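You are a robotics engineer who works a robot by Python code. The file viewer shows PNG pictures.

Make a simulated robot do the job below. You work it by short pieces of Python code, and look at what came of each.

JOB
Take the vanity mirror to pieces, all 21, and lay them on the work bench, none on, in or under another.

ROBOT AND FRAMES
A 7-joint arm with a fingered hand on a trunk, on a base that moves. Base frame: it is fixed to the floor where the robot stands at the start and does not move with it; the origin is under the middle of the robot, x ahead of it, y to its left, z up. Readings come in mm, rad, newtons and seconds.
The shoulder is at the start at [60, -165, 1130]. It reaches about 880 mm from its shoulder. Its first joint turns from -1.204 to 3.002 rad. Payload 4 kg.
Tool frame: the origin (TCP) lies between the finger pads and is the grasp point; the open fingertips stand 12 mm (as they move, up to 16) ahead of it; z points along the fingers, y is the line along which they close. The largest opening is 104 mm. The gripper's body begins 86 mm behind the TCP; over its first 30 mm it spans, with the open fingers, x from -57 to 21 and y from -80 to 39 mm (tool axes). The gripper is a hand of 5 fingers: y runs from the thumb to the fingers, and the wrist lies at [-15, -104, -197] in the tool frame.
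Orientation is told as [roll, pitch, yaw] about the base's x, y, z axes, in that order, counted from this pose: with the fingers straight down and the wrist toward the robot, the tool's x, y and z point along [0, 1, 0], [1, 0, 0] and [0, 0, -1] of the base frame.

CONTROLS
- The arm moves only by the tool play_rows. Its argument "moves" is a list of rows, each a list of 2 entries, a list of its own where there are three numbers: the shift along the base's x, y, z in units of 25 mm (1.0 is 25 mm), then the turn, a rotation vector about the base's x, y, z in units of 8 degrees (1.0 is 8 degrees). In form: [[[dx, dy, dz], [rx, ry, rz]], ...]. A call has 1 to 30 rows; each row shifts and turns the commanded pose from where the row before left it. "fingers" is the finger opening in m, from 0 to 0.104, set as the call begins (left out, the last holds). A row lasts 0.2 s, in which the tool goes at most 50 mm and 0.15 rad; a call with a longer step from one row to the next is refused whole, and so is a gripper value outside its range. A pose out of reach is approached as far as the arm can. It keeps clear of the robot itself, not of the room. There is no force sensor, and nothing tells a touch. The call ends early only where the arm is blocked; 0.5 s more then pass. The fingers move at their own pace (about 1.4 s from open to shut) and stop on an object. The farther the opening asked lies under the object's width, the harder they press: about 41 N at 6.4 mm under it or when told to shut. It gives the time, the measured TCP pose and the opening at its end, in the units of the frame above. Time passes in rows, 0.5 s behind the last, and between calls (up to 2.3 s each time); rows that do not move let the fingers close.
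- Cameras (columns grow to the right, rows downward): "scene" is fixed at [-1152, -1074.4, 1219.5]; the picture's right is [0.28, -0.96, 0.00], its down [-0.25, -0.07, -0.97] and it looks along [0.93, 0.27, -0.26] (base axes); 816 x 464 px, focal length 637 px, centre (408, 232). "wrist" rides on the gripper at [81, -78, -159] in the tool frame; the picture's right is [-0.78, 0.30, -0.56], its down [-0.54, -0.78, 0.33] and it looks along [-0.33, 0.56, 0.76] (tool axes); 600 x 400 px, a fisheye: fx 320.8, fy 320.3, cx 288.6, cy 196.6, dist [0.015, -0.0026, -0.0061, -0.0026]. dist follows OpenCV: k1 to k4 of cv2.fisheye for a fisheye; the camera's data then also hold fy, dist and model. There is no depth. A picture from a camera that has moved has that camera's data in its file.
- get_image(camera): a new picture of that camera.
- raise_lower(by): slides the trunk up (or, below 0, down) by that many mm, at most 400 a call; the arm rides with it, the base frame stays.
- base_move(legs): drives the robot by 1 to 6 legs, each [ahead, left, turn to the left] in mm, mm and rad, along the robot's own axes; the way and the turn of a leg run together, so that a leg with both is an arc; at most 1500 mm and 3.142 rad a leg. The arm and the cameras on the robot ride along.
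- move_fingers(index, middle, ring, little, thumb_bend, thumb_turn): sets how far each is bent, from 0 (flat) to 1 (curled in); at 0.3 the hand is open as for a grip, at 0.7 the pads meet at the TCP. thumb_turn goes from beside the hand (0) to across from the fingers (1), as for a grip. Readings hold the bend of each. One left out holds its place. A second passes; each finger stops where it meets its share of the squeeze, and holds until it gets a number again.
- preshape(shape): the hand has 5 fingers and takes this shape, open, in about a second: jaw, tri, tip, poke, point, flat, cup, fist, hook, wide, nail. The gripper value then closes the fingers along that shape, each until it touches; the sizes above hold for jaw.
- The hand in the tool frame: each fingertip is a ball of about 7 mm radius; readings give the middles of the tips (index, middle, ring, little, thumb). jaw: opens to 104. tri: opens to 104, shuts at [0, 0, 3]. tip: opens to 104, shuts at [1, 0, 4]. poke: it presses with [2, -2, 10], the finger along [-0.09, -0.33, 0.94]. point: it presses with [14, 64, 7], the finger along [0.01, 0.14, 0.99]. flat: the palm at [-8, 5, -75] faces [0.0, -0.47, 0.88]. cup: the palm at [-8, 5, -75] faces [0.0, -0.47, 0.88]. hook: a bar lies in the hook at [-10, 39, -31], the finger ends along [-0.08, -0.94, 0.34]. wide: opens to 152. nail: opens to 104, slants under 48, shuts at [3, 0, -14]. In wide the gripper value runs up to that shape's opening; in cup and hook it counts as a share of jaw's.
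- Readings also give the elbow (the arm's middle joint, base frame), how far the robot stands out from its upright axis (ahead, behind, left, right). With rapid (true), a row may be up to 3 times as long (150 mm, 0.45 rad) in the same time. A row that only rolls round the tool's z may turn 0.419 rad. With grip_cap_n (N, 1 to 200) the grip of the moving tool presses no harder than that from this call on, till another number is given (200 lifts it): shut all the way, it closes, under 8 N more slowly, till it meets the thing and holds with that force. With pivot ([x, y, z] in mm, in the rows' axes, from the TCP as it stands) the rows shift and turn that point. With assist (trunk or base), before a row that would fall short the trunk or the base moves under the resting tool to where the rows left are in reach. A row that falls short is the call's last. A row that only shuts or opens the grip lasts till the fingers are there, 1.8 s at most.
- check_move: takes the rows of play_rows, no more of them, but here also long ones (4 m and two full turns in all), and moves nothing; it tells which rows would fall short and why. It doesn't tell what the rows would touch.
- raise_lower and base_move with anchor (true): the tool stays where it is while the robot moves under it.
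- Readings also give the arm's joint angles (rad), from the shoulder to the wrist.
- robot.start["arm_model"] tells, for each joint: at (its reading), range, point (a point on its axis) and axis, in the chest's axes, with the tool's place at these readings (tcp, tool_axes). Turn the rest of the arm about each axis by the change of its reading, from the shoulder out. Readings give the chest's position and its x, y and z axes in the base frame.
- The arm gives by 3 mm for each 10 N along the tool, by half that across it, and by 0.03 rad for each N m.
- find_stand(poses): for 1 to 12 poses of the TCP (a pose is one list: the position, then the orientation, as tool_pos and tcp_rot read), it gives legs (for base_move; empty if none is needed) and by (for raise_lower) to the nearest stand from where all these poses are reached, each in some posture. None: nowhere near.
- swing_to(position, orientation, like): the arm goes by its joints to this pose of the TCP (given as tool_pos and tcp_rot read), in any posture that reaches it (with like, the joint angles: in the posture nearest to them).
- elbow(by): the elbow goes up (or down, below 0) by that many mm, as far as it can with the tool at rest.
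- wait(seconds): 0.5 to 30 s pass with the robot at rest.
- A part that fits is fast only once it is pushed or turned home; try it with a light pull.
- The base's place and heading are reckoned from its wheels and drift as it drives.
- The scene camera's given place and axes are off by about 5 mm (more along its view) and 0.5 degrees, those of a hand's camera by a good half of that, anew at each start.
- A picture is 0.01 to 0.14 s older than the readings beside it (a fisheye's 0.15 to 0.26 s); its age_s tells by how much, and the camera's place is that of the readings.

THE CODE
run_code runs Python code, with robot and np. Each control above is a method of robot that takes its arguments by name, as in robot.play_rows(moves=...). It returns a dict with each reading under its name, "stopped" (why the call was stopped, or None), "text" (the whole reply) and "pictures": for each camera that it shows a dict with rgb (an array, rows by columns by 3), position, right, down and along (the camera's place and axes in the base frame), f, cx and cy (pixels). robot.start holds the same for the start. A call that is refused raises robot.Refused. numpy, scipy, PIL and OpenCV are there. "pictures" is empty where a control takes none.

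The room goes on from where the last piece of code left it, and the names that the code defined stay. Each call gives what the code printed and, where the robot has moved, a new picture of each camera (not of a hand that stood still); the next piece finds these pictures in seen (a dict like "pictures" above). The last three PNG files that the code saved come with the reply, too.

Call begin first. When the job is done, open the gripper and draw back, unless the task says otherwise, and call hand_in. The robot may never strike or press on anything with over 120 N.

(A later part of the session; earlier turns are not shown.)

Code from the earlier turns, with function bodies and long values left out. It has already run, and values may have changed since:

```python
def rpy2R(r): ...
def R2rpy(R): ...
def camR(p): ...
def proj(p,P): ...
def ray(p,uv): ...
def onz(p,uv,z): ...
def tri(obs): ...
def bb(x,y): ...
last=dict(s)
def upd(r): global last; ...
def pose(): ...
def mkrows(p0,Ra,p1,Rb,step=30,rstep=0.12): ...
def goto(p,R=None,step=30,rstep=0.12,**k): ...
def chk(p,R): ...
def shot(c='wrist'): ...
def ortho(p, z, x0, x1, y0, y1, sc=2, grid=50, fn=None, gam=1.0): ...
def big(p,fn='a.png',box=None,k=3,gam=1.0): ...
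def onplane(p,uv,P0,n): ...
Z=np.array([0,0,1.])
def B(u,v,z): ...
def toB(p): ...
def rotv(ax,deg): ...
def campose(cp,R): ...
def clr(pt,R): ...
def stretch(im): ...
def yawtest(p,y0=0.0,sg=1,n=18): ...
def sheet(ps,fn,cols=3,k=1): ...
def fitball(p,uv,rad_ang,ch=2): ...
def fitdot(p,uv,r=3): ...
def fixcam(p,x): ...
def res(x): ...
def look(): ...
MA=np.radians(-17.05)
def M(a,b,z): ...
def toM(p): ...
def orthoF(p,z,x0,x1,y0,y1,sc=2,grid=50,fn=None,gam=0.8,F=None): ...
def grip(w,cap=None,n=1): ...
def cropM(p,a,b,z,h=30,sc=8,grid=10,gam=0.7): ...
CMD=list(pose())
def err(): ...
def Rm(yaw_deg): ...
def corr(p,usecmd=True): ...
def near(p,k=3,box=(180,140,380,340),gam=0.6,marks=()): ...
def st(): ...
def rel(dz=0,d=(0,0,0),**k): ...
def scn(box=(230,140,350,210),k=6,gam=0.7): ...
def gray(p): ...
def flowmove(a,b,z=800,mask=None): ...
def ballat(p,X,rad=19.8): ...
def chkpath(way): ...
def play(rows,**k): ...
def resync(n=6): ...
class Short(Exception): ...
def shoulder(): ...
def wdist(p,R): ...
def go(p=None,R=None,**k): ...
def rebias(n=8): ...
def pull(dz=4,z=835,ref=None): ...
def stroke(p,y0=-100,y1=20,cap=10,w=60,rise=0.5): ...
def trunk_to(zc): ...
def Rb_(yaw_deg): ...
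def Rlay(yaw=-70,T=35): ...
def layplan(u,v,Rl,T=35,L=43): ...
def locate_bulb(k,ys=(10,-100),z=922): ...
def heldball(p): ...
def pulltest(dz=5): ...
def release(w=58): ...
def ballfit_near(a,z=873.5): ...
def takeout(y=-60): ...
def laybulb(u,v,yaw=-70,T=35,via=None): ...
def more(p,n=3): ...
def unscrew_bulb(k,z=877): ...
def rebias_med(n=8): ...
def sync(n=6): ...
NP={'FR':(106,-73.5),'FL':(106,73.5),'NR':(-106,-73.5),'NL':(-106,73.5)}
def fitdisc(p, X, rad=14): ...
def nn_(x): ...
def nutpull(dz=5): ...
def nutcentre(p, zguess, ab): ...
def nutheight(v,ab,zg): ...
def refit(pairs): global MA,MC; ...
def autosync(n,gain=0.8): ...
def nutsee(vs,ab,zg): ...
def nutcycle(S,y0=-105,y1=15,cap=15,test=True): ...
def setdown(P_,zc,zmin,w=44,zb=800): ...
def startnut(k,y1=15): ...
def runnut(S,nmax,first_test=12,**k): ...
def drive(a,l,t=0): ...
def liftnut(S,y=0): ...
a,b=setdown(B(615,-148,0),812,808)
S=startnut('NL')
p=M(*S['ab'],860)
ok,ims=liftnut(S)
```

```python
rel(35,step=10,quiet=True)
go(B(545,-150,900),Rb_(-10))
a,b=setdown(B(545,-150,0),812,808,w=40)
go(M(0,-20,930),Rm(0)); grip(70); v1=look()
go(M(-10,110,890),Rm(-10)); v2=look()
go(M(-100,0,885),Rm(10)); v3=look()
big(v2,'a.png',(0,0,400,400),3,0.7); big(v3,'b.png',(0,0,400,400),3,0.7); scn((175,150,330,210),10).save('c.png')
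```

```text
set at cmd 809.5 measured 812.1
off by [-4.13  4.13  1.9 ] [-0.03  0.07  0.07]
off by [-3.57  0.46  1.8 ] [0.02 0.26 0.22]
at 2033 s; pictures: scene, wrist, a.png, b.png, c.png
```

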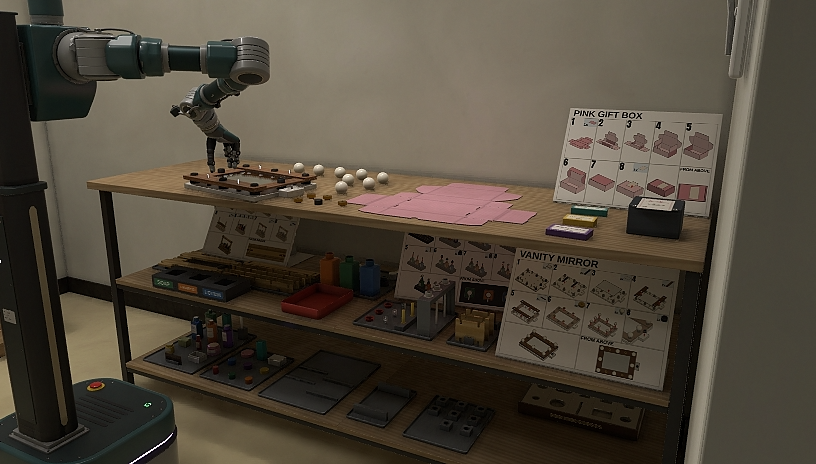

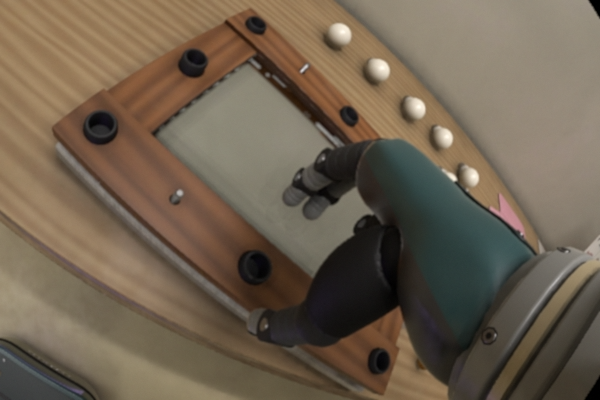

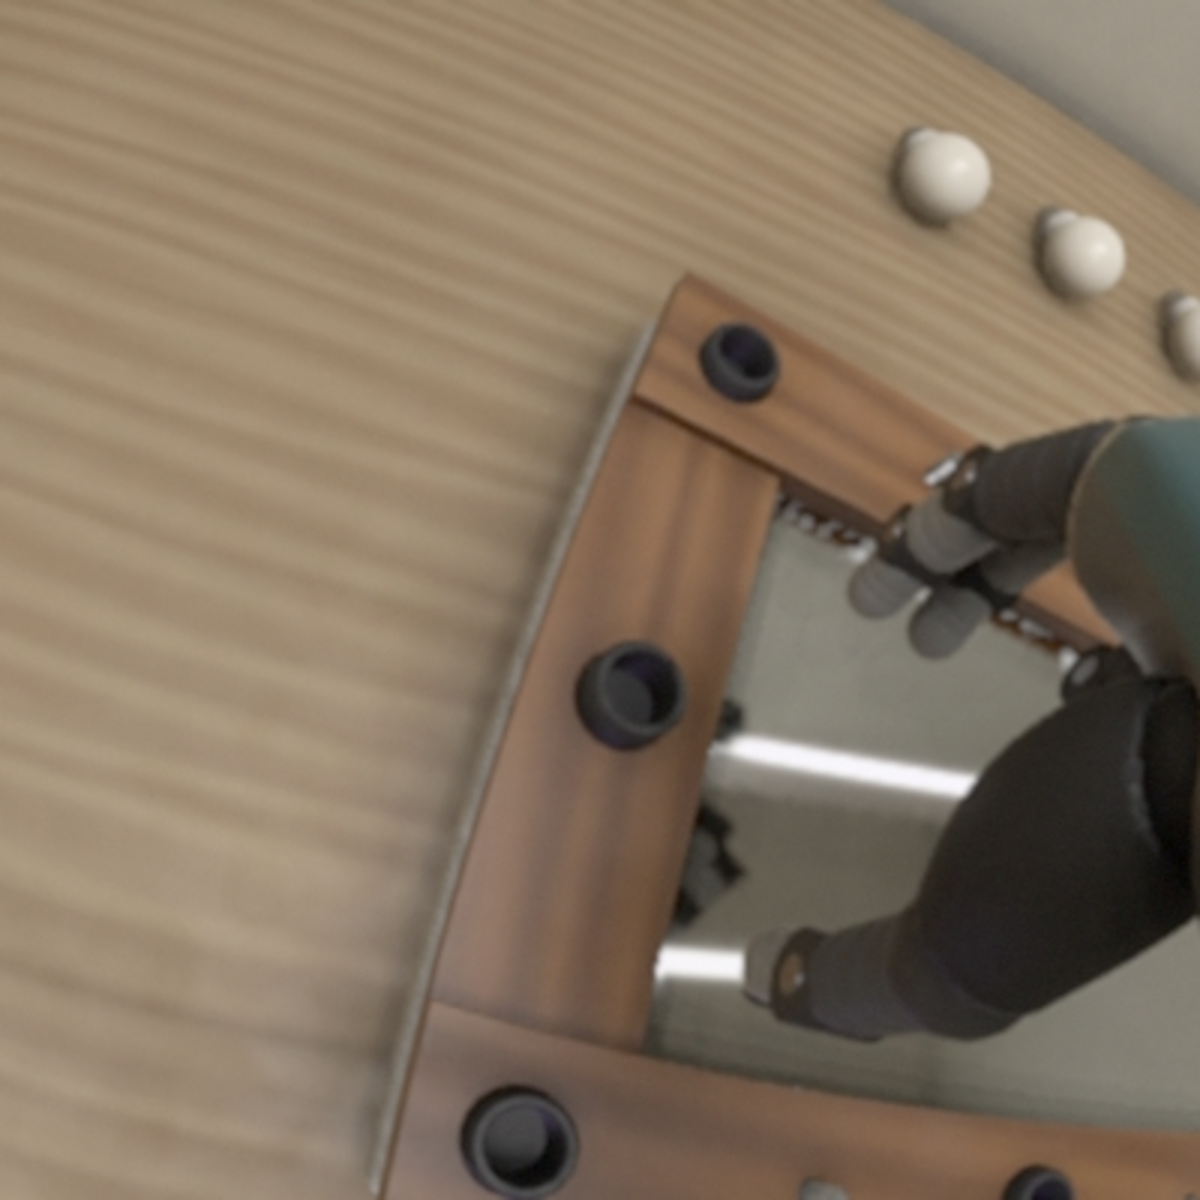

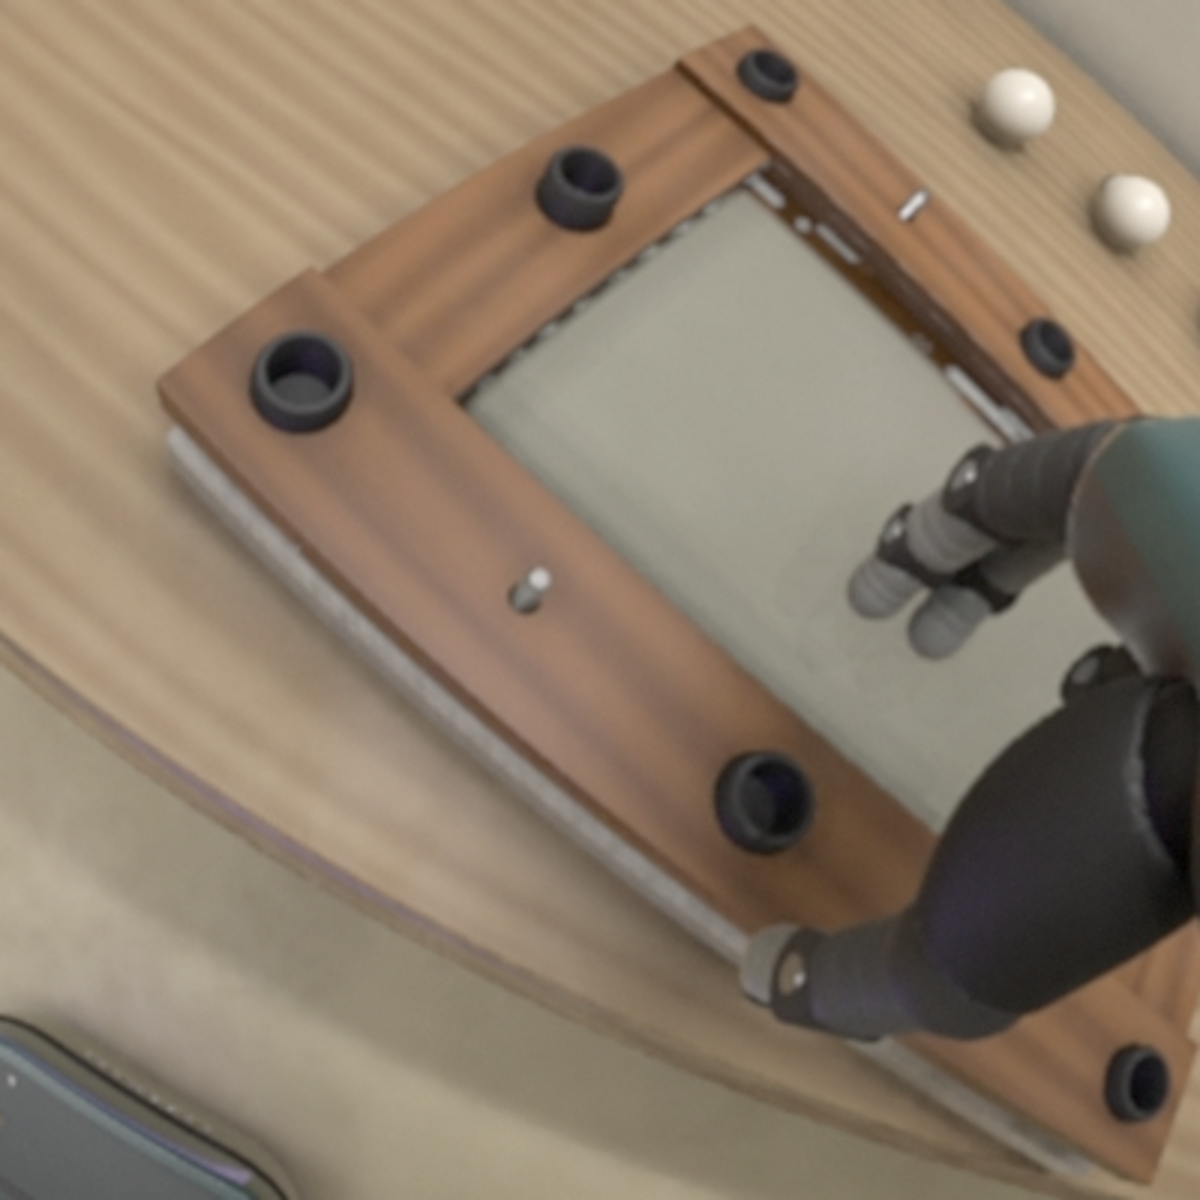

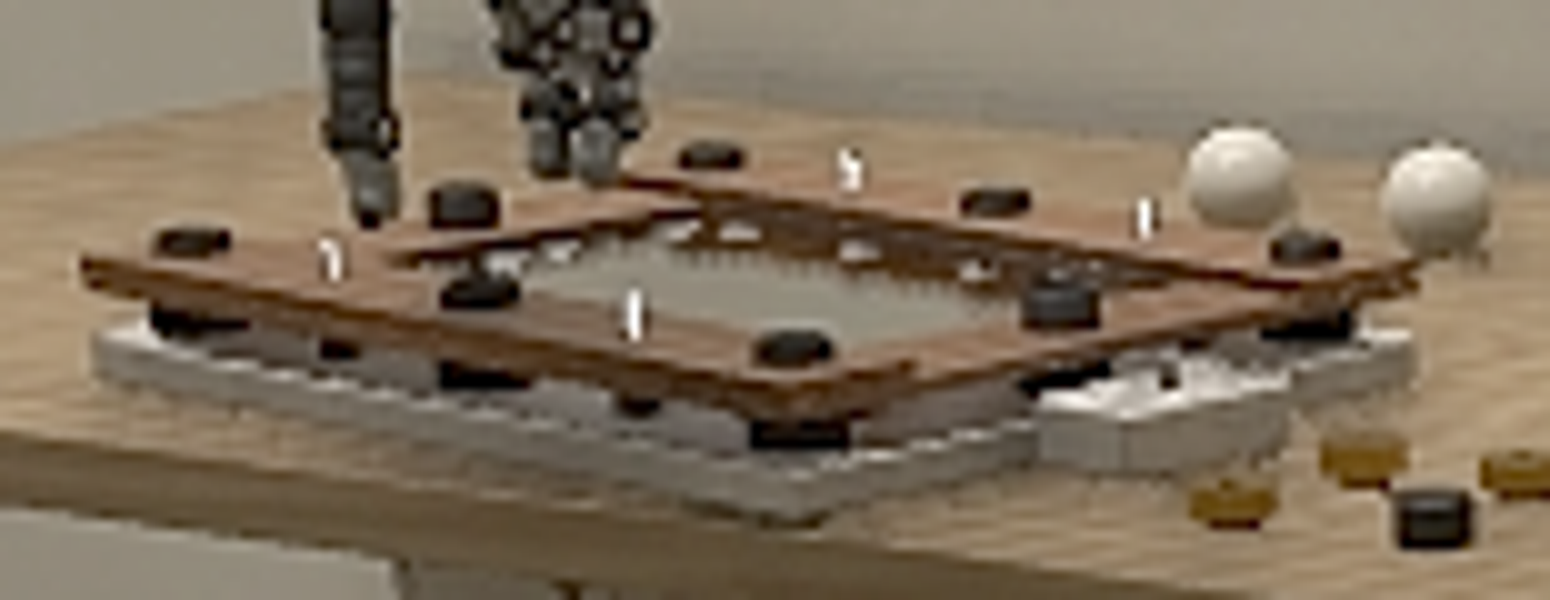

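```python
sync(4)
go(M(0,-30,900),Rm(0)); v1=look()
sheet([orthoF(p,844,-150,150,-190,190,2.3,20) for p in (v1,v3)],'a.png',2)
```

```text
rebias [-0.71 -0.28 -0.12  0.14  0.15  0.33]
at 2037 s; pictures: scene, wrist, a.png
```

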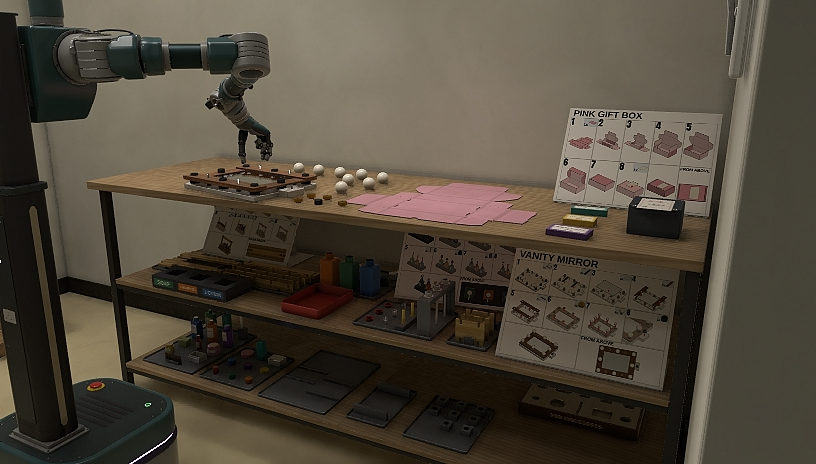

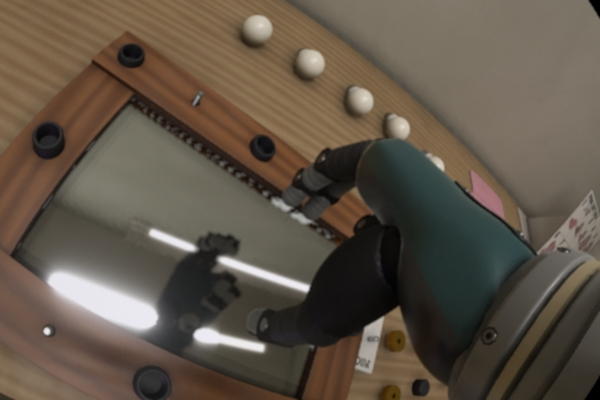

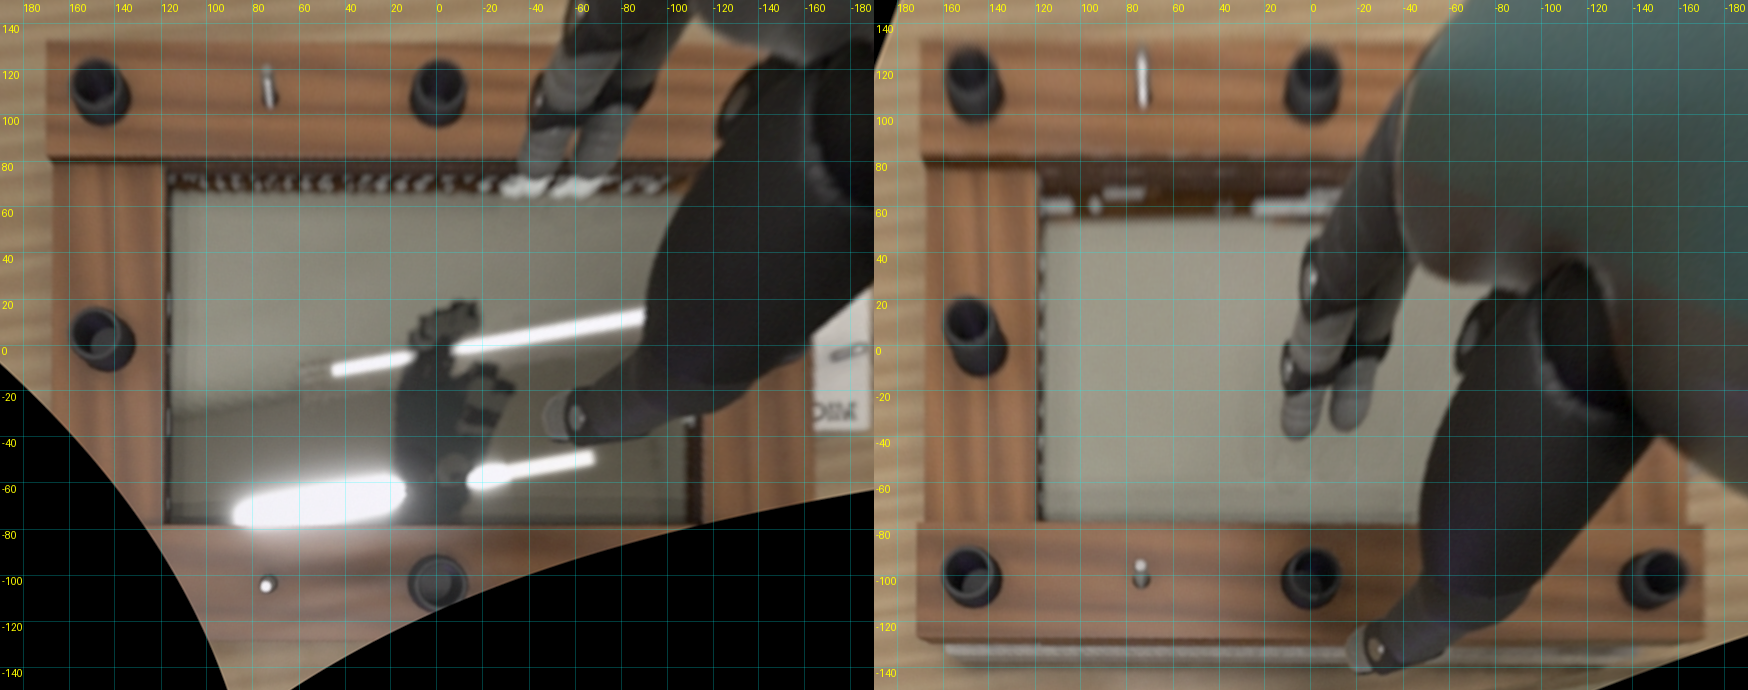

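```python
MC=M(2,0,0)
go(M(60,40,950),Rm(0)); drive(110,105)
def socket_at(p,ab,z=850,r=12.5):
    im=np.asarray(orthoF(p,z,ab[0]-30,ab[0]+30,ab[1]-30,ab[1]+30,4,0,gam=0.6)).astype(float).mean(2)
    return im
go(M(105,0,900),Rm(0),fingers=0.07); v1=look()
go(M(105,0,880),Rm(-60)); v2=look()
sheet([orthoF(p,844,40,160,-60,190,3.4,10) for p in (v1,v2)],'a.png',2)
```

```text
off by [-1.93 -3.67  1.9 ] [-0.11 -0.14  0.07]
base [167.09 354.26] 0.8565061130012769
rebias [-0.92  0.02 -0.2   0.05 -0.02 -0.17]
at 2049 s; pictures: scene, wrist, a.png
```

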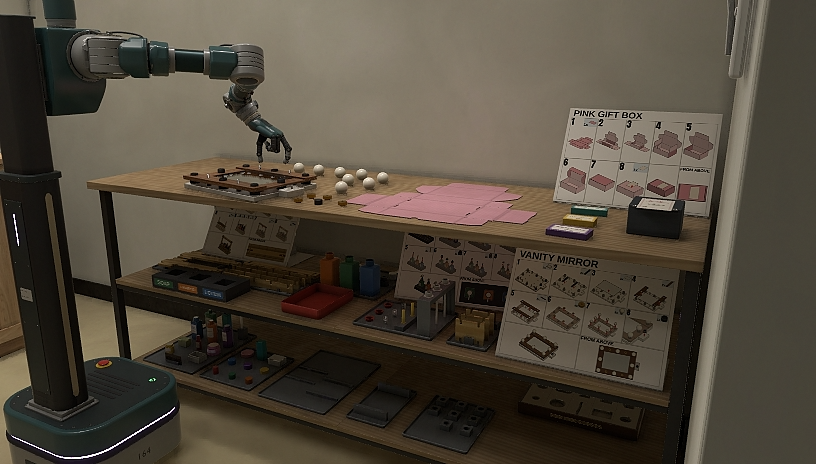

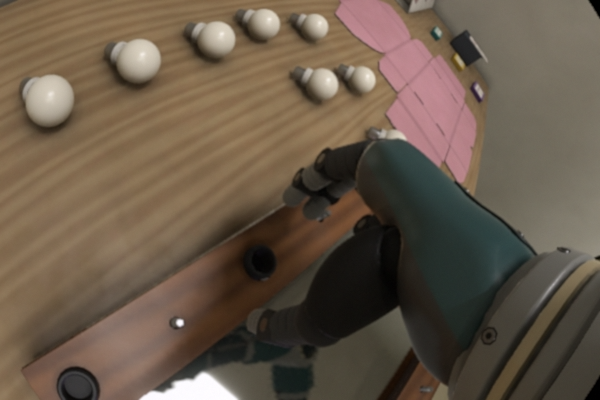

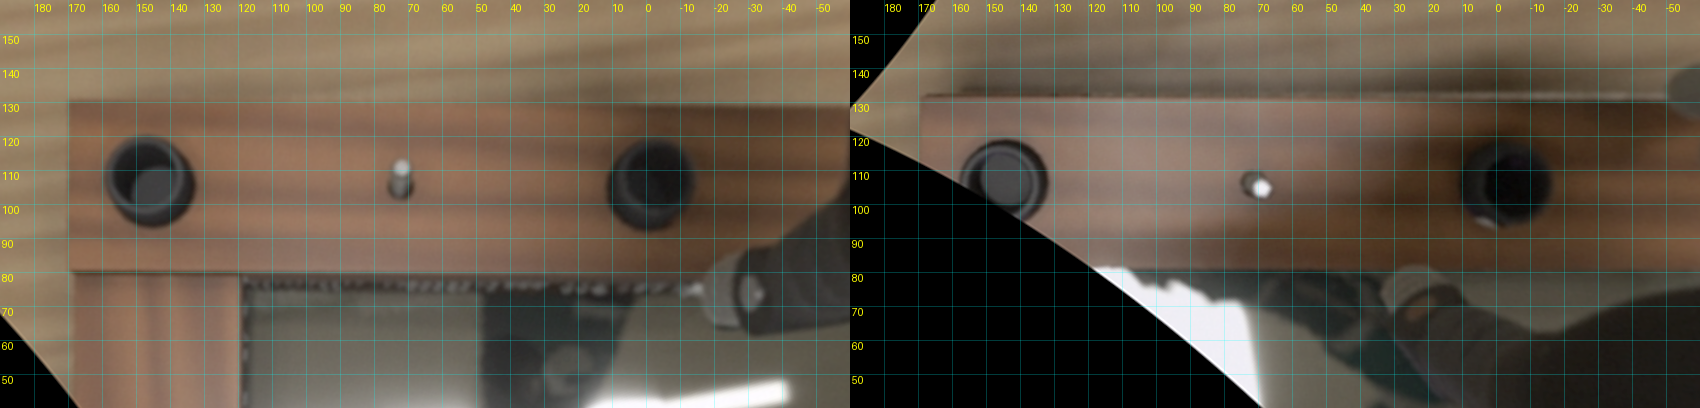

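```python
MC=M(0,-1.5,0); MA-=np.radians(0.3)
def approach(P_,R,z,w):
    P_=np.array([P_[0],P_[1],0]); go(P_+Z*(z+35),R,fingers=w/1000); go(P_+Z*(z+28),quiet=True); go(P_+Z*(z+22),quiet=True); go(P_+Z*(z+17),quiet=True); autosync(4); go(P_+Z*(z+4),step=5,quiet=True); go(P_+Z*z,step=2,quiet=True)
approach(M(105,0,0),Rm(0),843.5,66); a=look(); st()
grip(0,15); grip(0,15,1); b=look(); st()
rel(3,step=1,quiet=True); c=look(); st()
sheet([near(x,3,(170,140,370,340),0.5) for x in (a,b,c)],'a.png',3); scn((215,135,330,205),10).save('c.png')
```

```text
tcp [104.17   1.09 843.6 ] err [-0.39  1.31  0.1 ] open 65.7 tips [9.1, 40.2, 3.9] [-9.3, 40.2, 3.5] [0.4, -41.0, 2.1]
tcp [104.43   0.97 843.5 ] err [-0.19  1.11  0.  ] open 44.8 tips [9.7, 28.7, 3.8] [-7.5, 28.7, 3.7] [0.0, -30.9, 3.9]
tcp [104.87   0.07 845.4 ] err [-0.09  0.11 -1.1 ] open 44.8 tips [9.7, 28.7, 3.8] [-7.9, 30.6, 3.9] [0.0, -30.9, 3.9]
at 2059 s; pictures: scene, wrist, a.png, c.png
```

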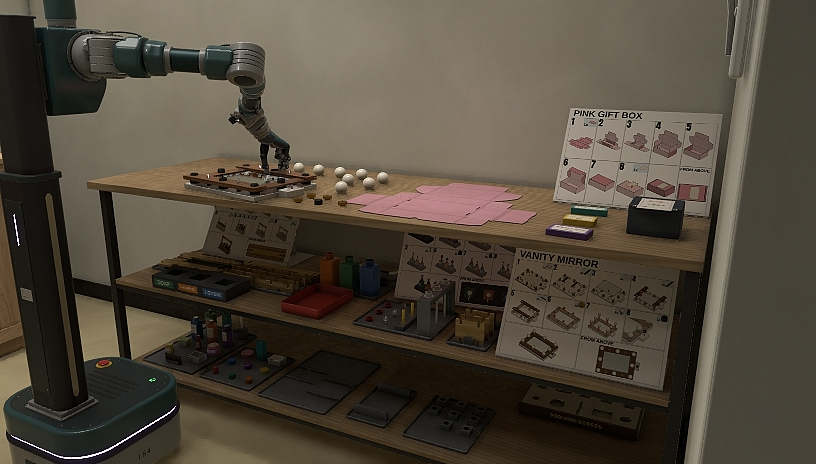

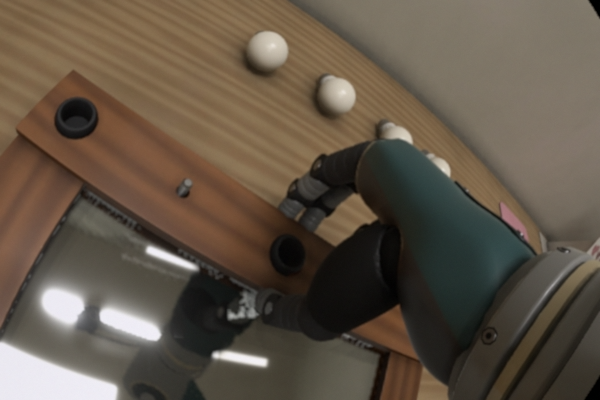

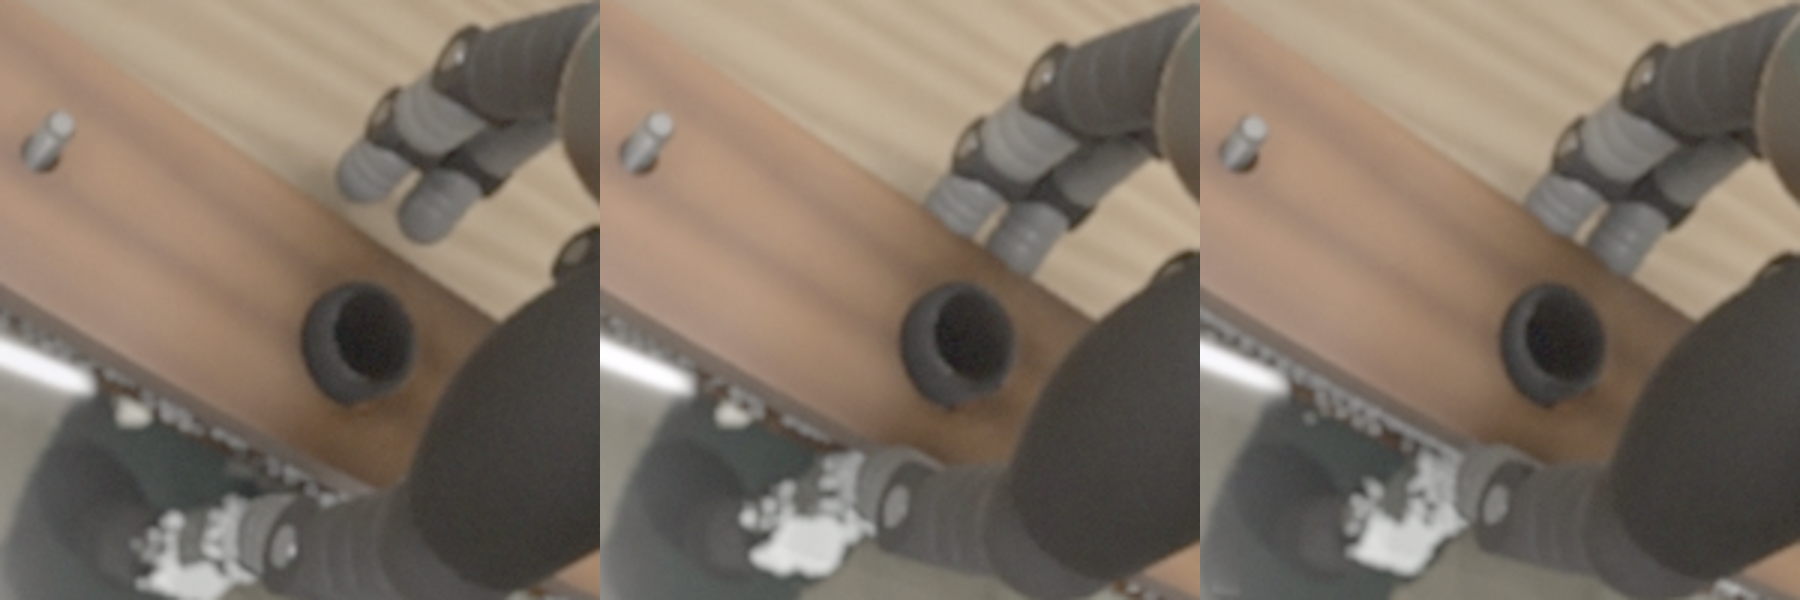

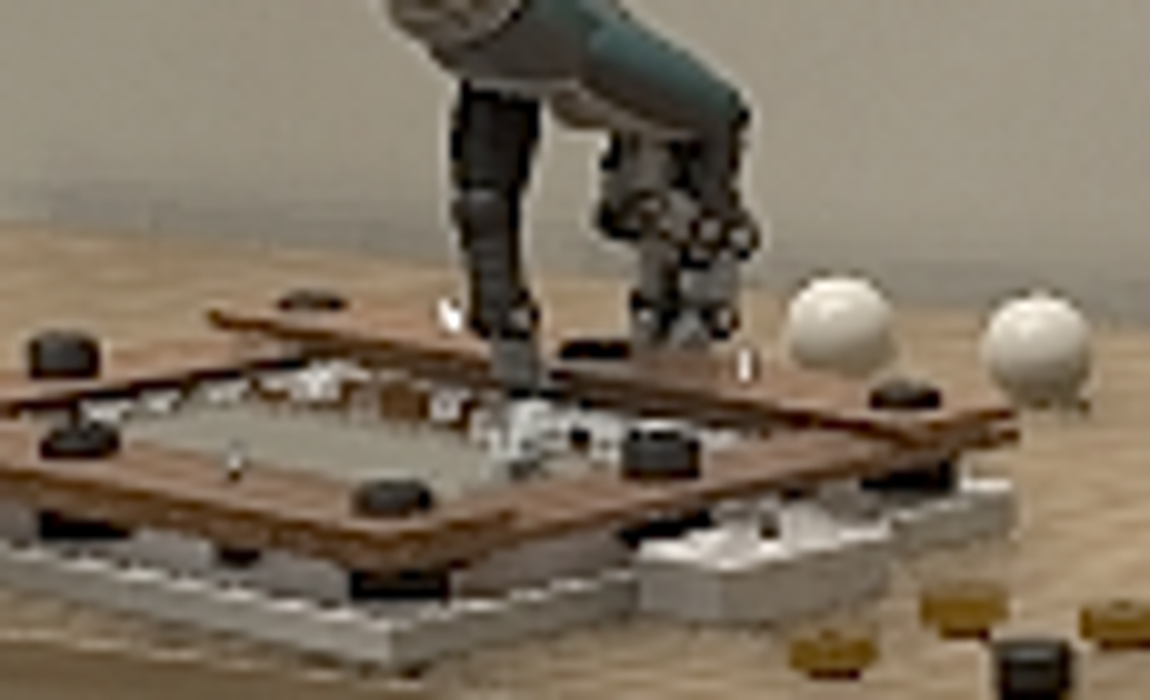

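```python
def liftoff(n,dz=3):
    for i in range(n):
        rel(dz,step=1.5,quiet=True,tol=14); e=err()[0]; print('  ',round(CMD[0][2],1),e,last['opening'])
        if e[2]<-3.8: return False
    return True
ok=liftoff(4); s1=scn((215,135,330,205),7); a=look()
if ok: ok=liftoff(4); s2=scn((215,135,330,205),7); b=look(); sheet([s1,s2],'c.png',2); sheet([a,b],'a.png',2,1.4)
```

```text
849.5 [-0.49 -0.19 -0.8 ] 44.7
   852.5 [-0.29  0.71 -0.8 ] 44.7
   855.5 [-1.09  0.61 -1.3 ] 44.5
   858.5 [-0.69  0.21 -0.3 ] 44.5
   861.5 [-0.09 -0.49 -2.  ] 44.6
   864.5 [-0.79 -0.39 -0.8 ] 44.6
   867.5 [-1.29  0.01 -1.5 ] 44.6
   870.5 [-0.69  1.11 -2.4 ] 44.1
at 2066 s; pictures: scene, wrist, c.png, a.png
```

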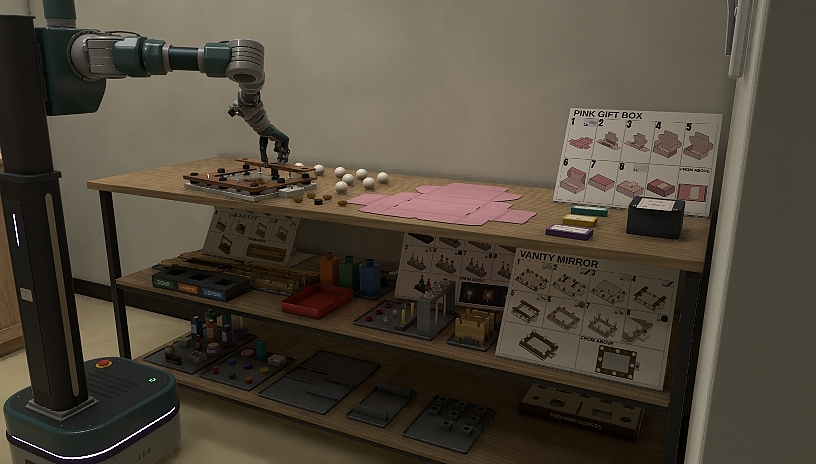

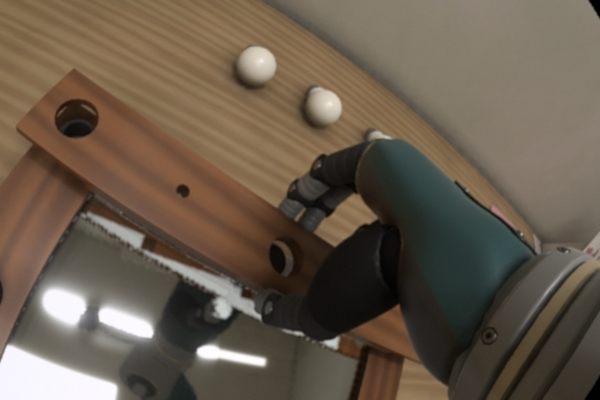

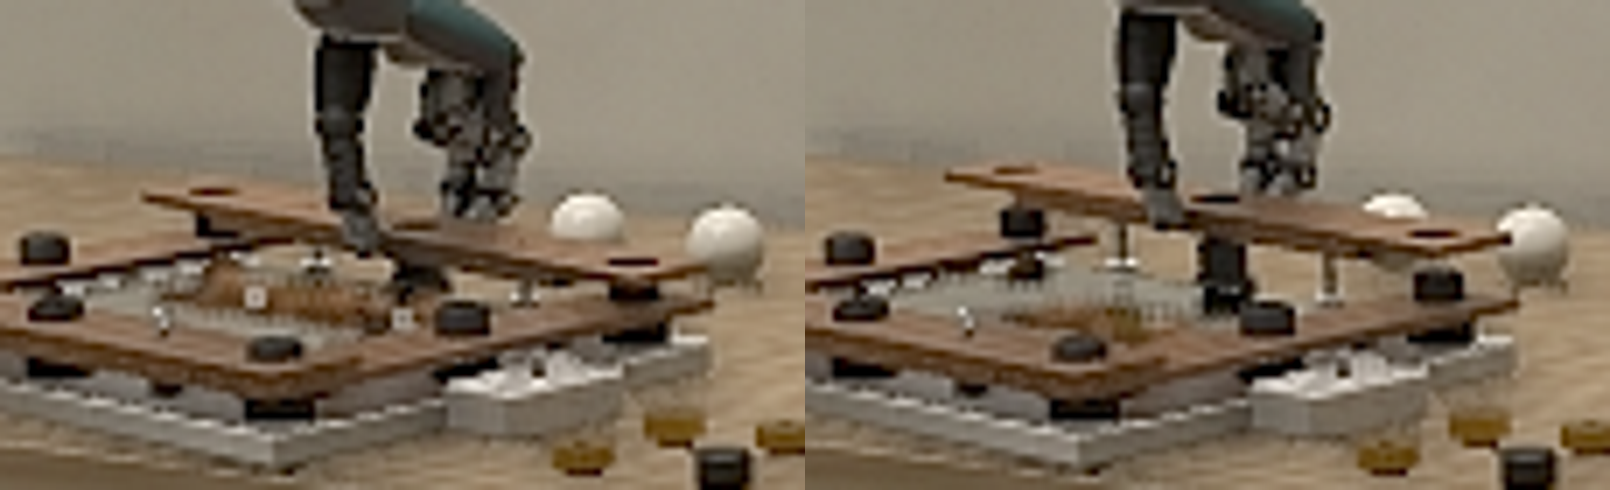

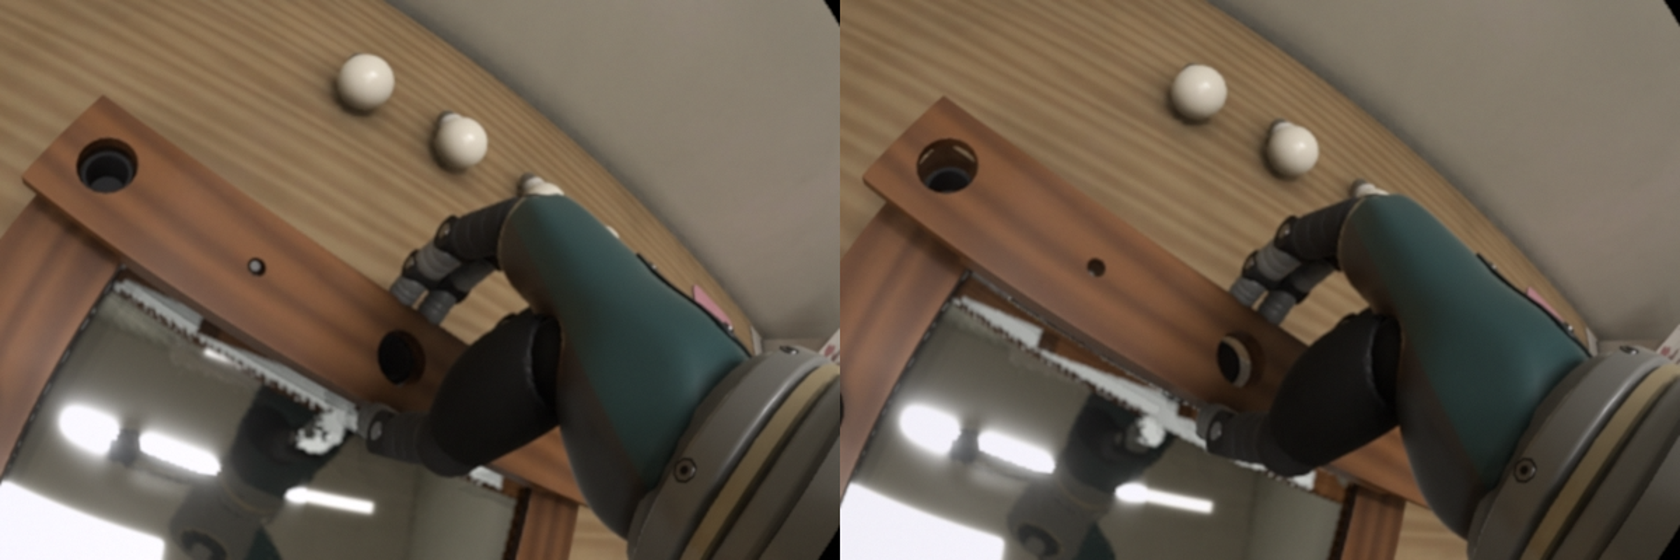

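```python
rel(35,step=8)
go(B(925,378,900),Rb_(0),step=18)
a,b=setdown(B(925,378,0),811,806,w=60)
v=look()
sheet([a,b],'a.png',2,1.3)
```

```text
set at cmd 808.5 measured 811.8
at 2084 s; pictures: scene, wrist, a.png
```

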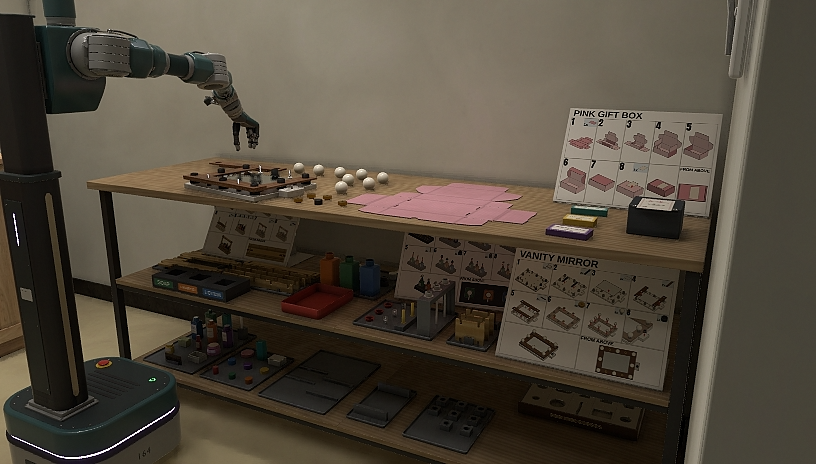

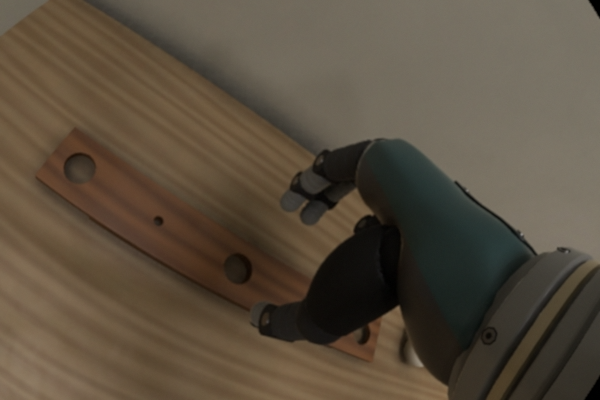

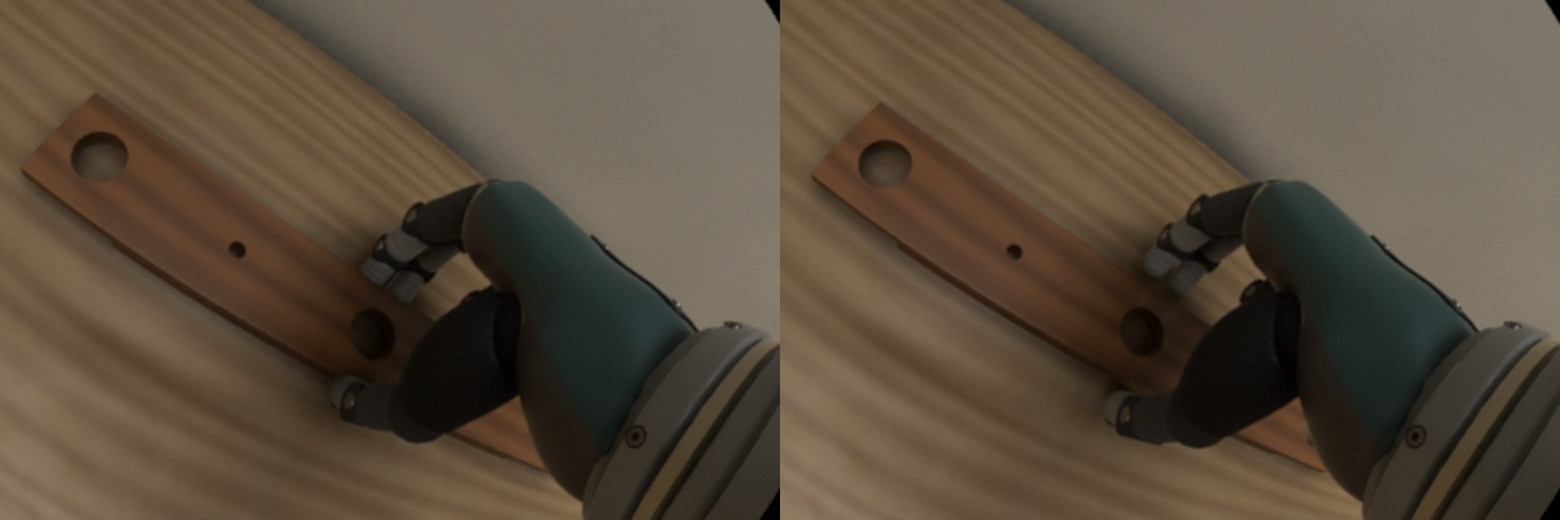

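```python
go(B(720,200,930),Rm(0)); drive(-70,0)
go(M(-105,0,900),Rm(0),fingers=0.066); v1=look()
go(M(-105,0,880),Rm(-50)); v2=look()
sheet([orthoF(p,844,-160,-40,-60,190,3.4,10) for p in (v1,v2)],'a.png',2)
```

```text
off by [ 4.12 -1.84  0.5 ] [-0.1   0.22  0.26]
base [ 99.24 355.3 ] 0.570027215435865
rebias [ 0.73  1.13 -0.38  0.04  0.11 -0.  ]
at 2098 s; pictures: scene, wrist, a.png
```

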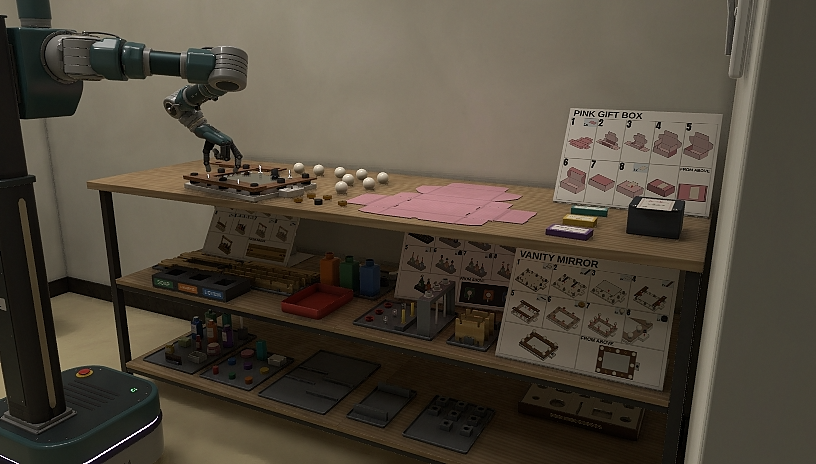

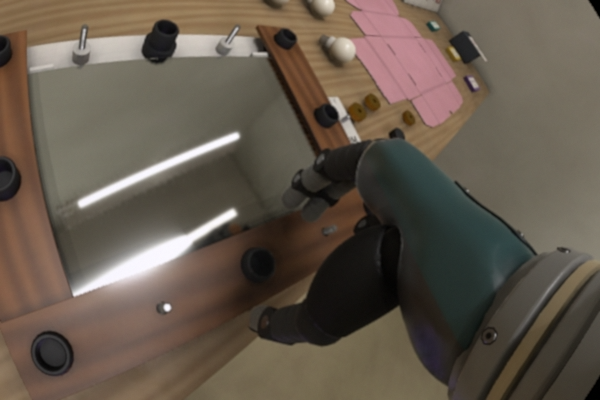

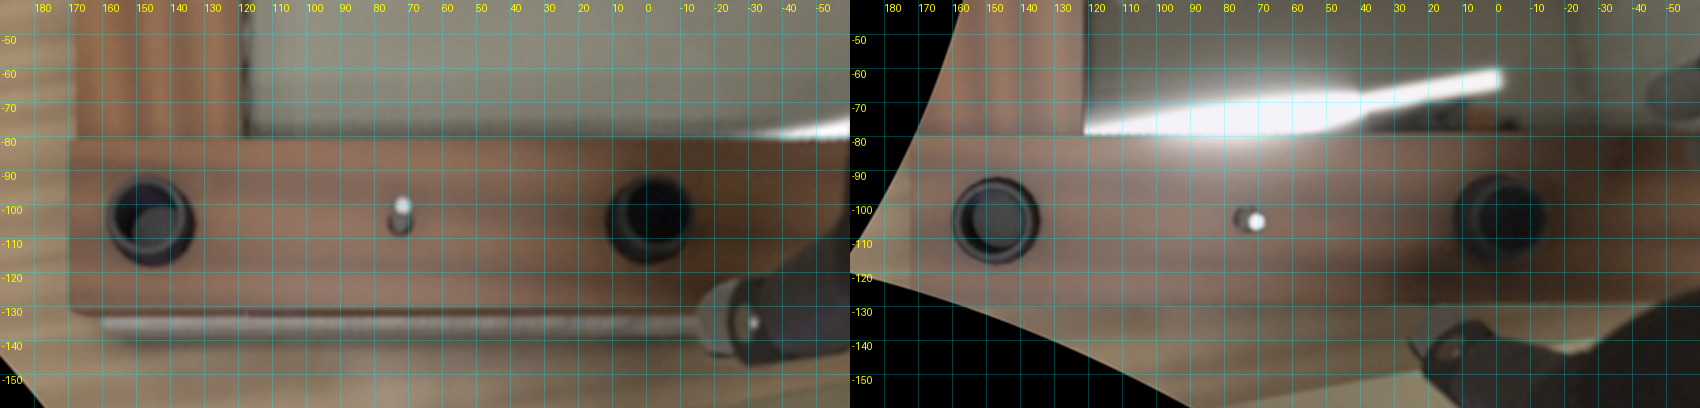

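```python
approach(M(-105,0,0),Rm(0),843.5,66); st()
grip(0,15); grip(0,15,1); b=look(); st()
ok=liftoff(5); a=look()
if ok: ok=liftoff(4); b2=look(); sheet([a,b2],'a.png',2,1.2)
scn((175,135,330,205),7).save('c.png'); print(ok)
```

```text
tcp [-105.09    0.55  843.3 ] err [ 0.11  0.54 -0.2 ] open 65.7 tips [8.4, 39.7, 3.7] [-9.3, 40.0, 4.3] [-0.1, -41.1, 3.2]
tcp [-104.44    0.25  843.2 ] err [ 0.61  0.04 -0.3 ] open 44.2 tips [8.6, 29.5, 3.4] [-9.0, 29.5, 3.1] [0.3, -31.2, 3.0]
   846.5 [ 1.31 -0.36 -1.9 ] 44.1
   849.5 [ 0.91 -0.36 -1.  ] 44.1
   852.5 [-0.19  0.14 -1.3 ] 44.0
   855.5 [ 0.21 -0.16 -1.3 ] 44.0
   858.5 [ 0.31  0.04 -1.6 ] 44.0
   861.5 [ 1.61 -1.16 -0.4 ] 44.0
   864.5 [0.41 0.04 0.6 ] 44.0
   867.5 [-1.39 -0.06 -0.3 ] 44.0
   870.5 [-0.29 -0.66 -0.9 ] 44.0
True
at 2114 s; pictures: scene, wrist, a.png, c.png
```

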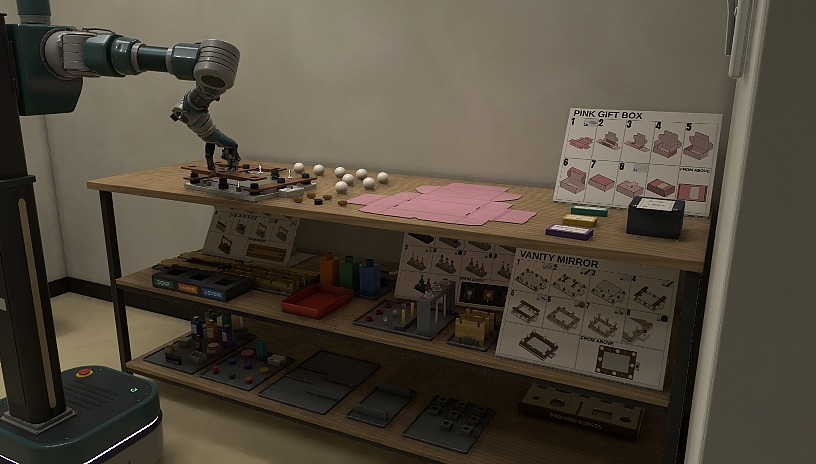

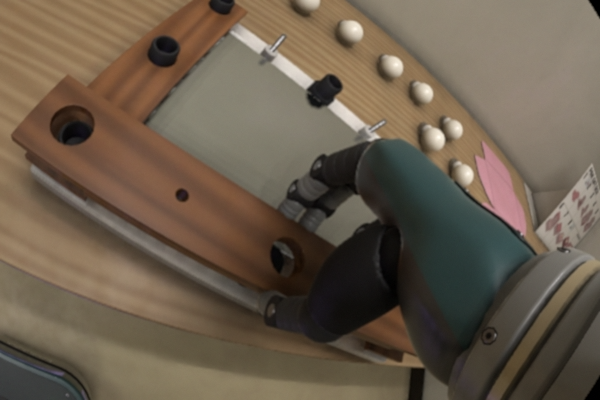

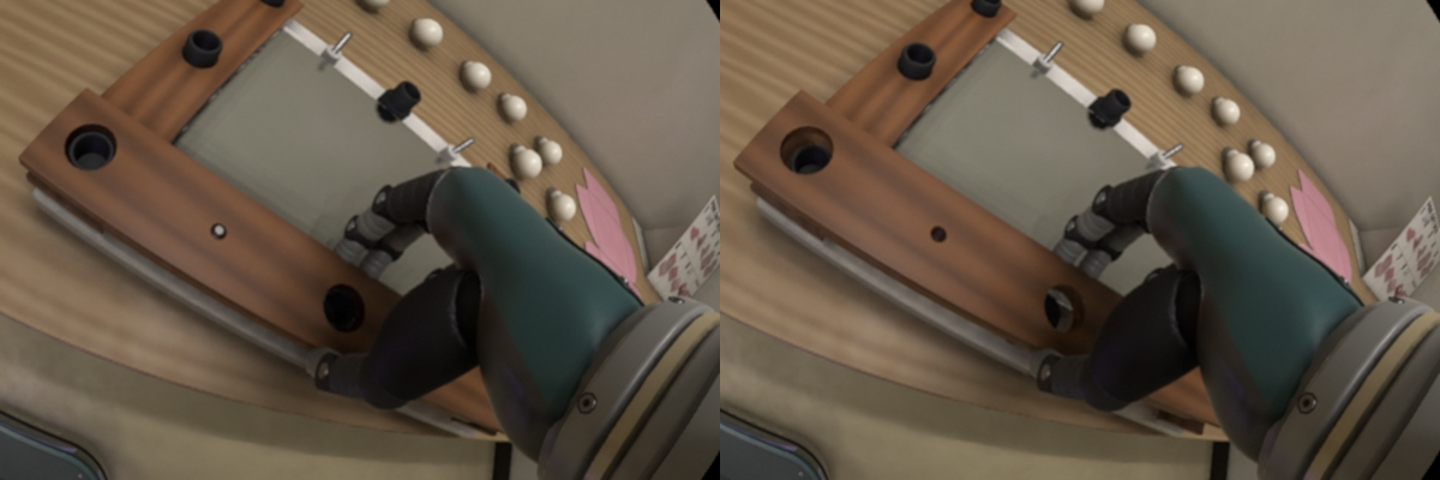

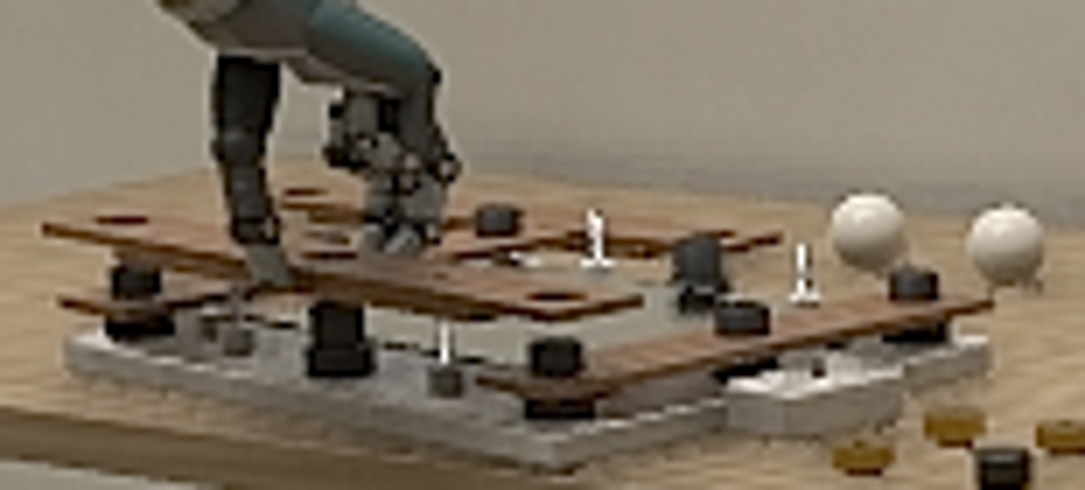

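```python
rel(25,step=8)
go(B(847,385,895),Rb_(0),step=18)
a,b=setdown(B(847,385,0),811,806,w=58)
v=look(); rel(20)
go(M(0,147,900),Rm(-90)); v1=look()
go(M(0,147,885),Rm(-20)); v2=look()
sheet([orthoF(p,z,-150,150,60,200,3,10) for z in (839,) for p in (v1,v2)],'a.png',2); orthoF(v,810,700,1100,100,700,1.5,50,'b.png',F=B)
```

```text
set at cmd 810.0 measured 812.3
off by [-1.73  0.84  4.4 ] [-0.04 -0.08 -0.15]
at 2141 s; pictures: scene, wrist, a.png, b.png
```

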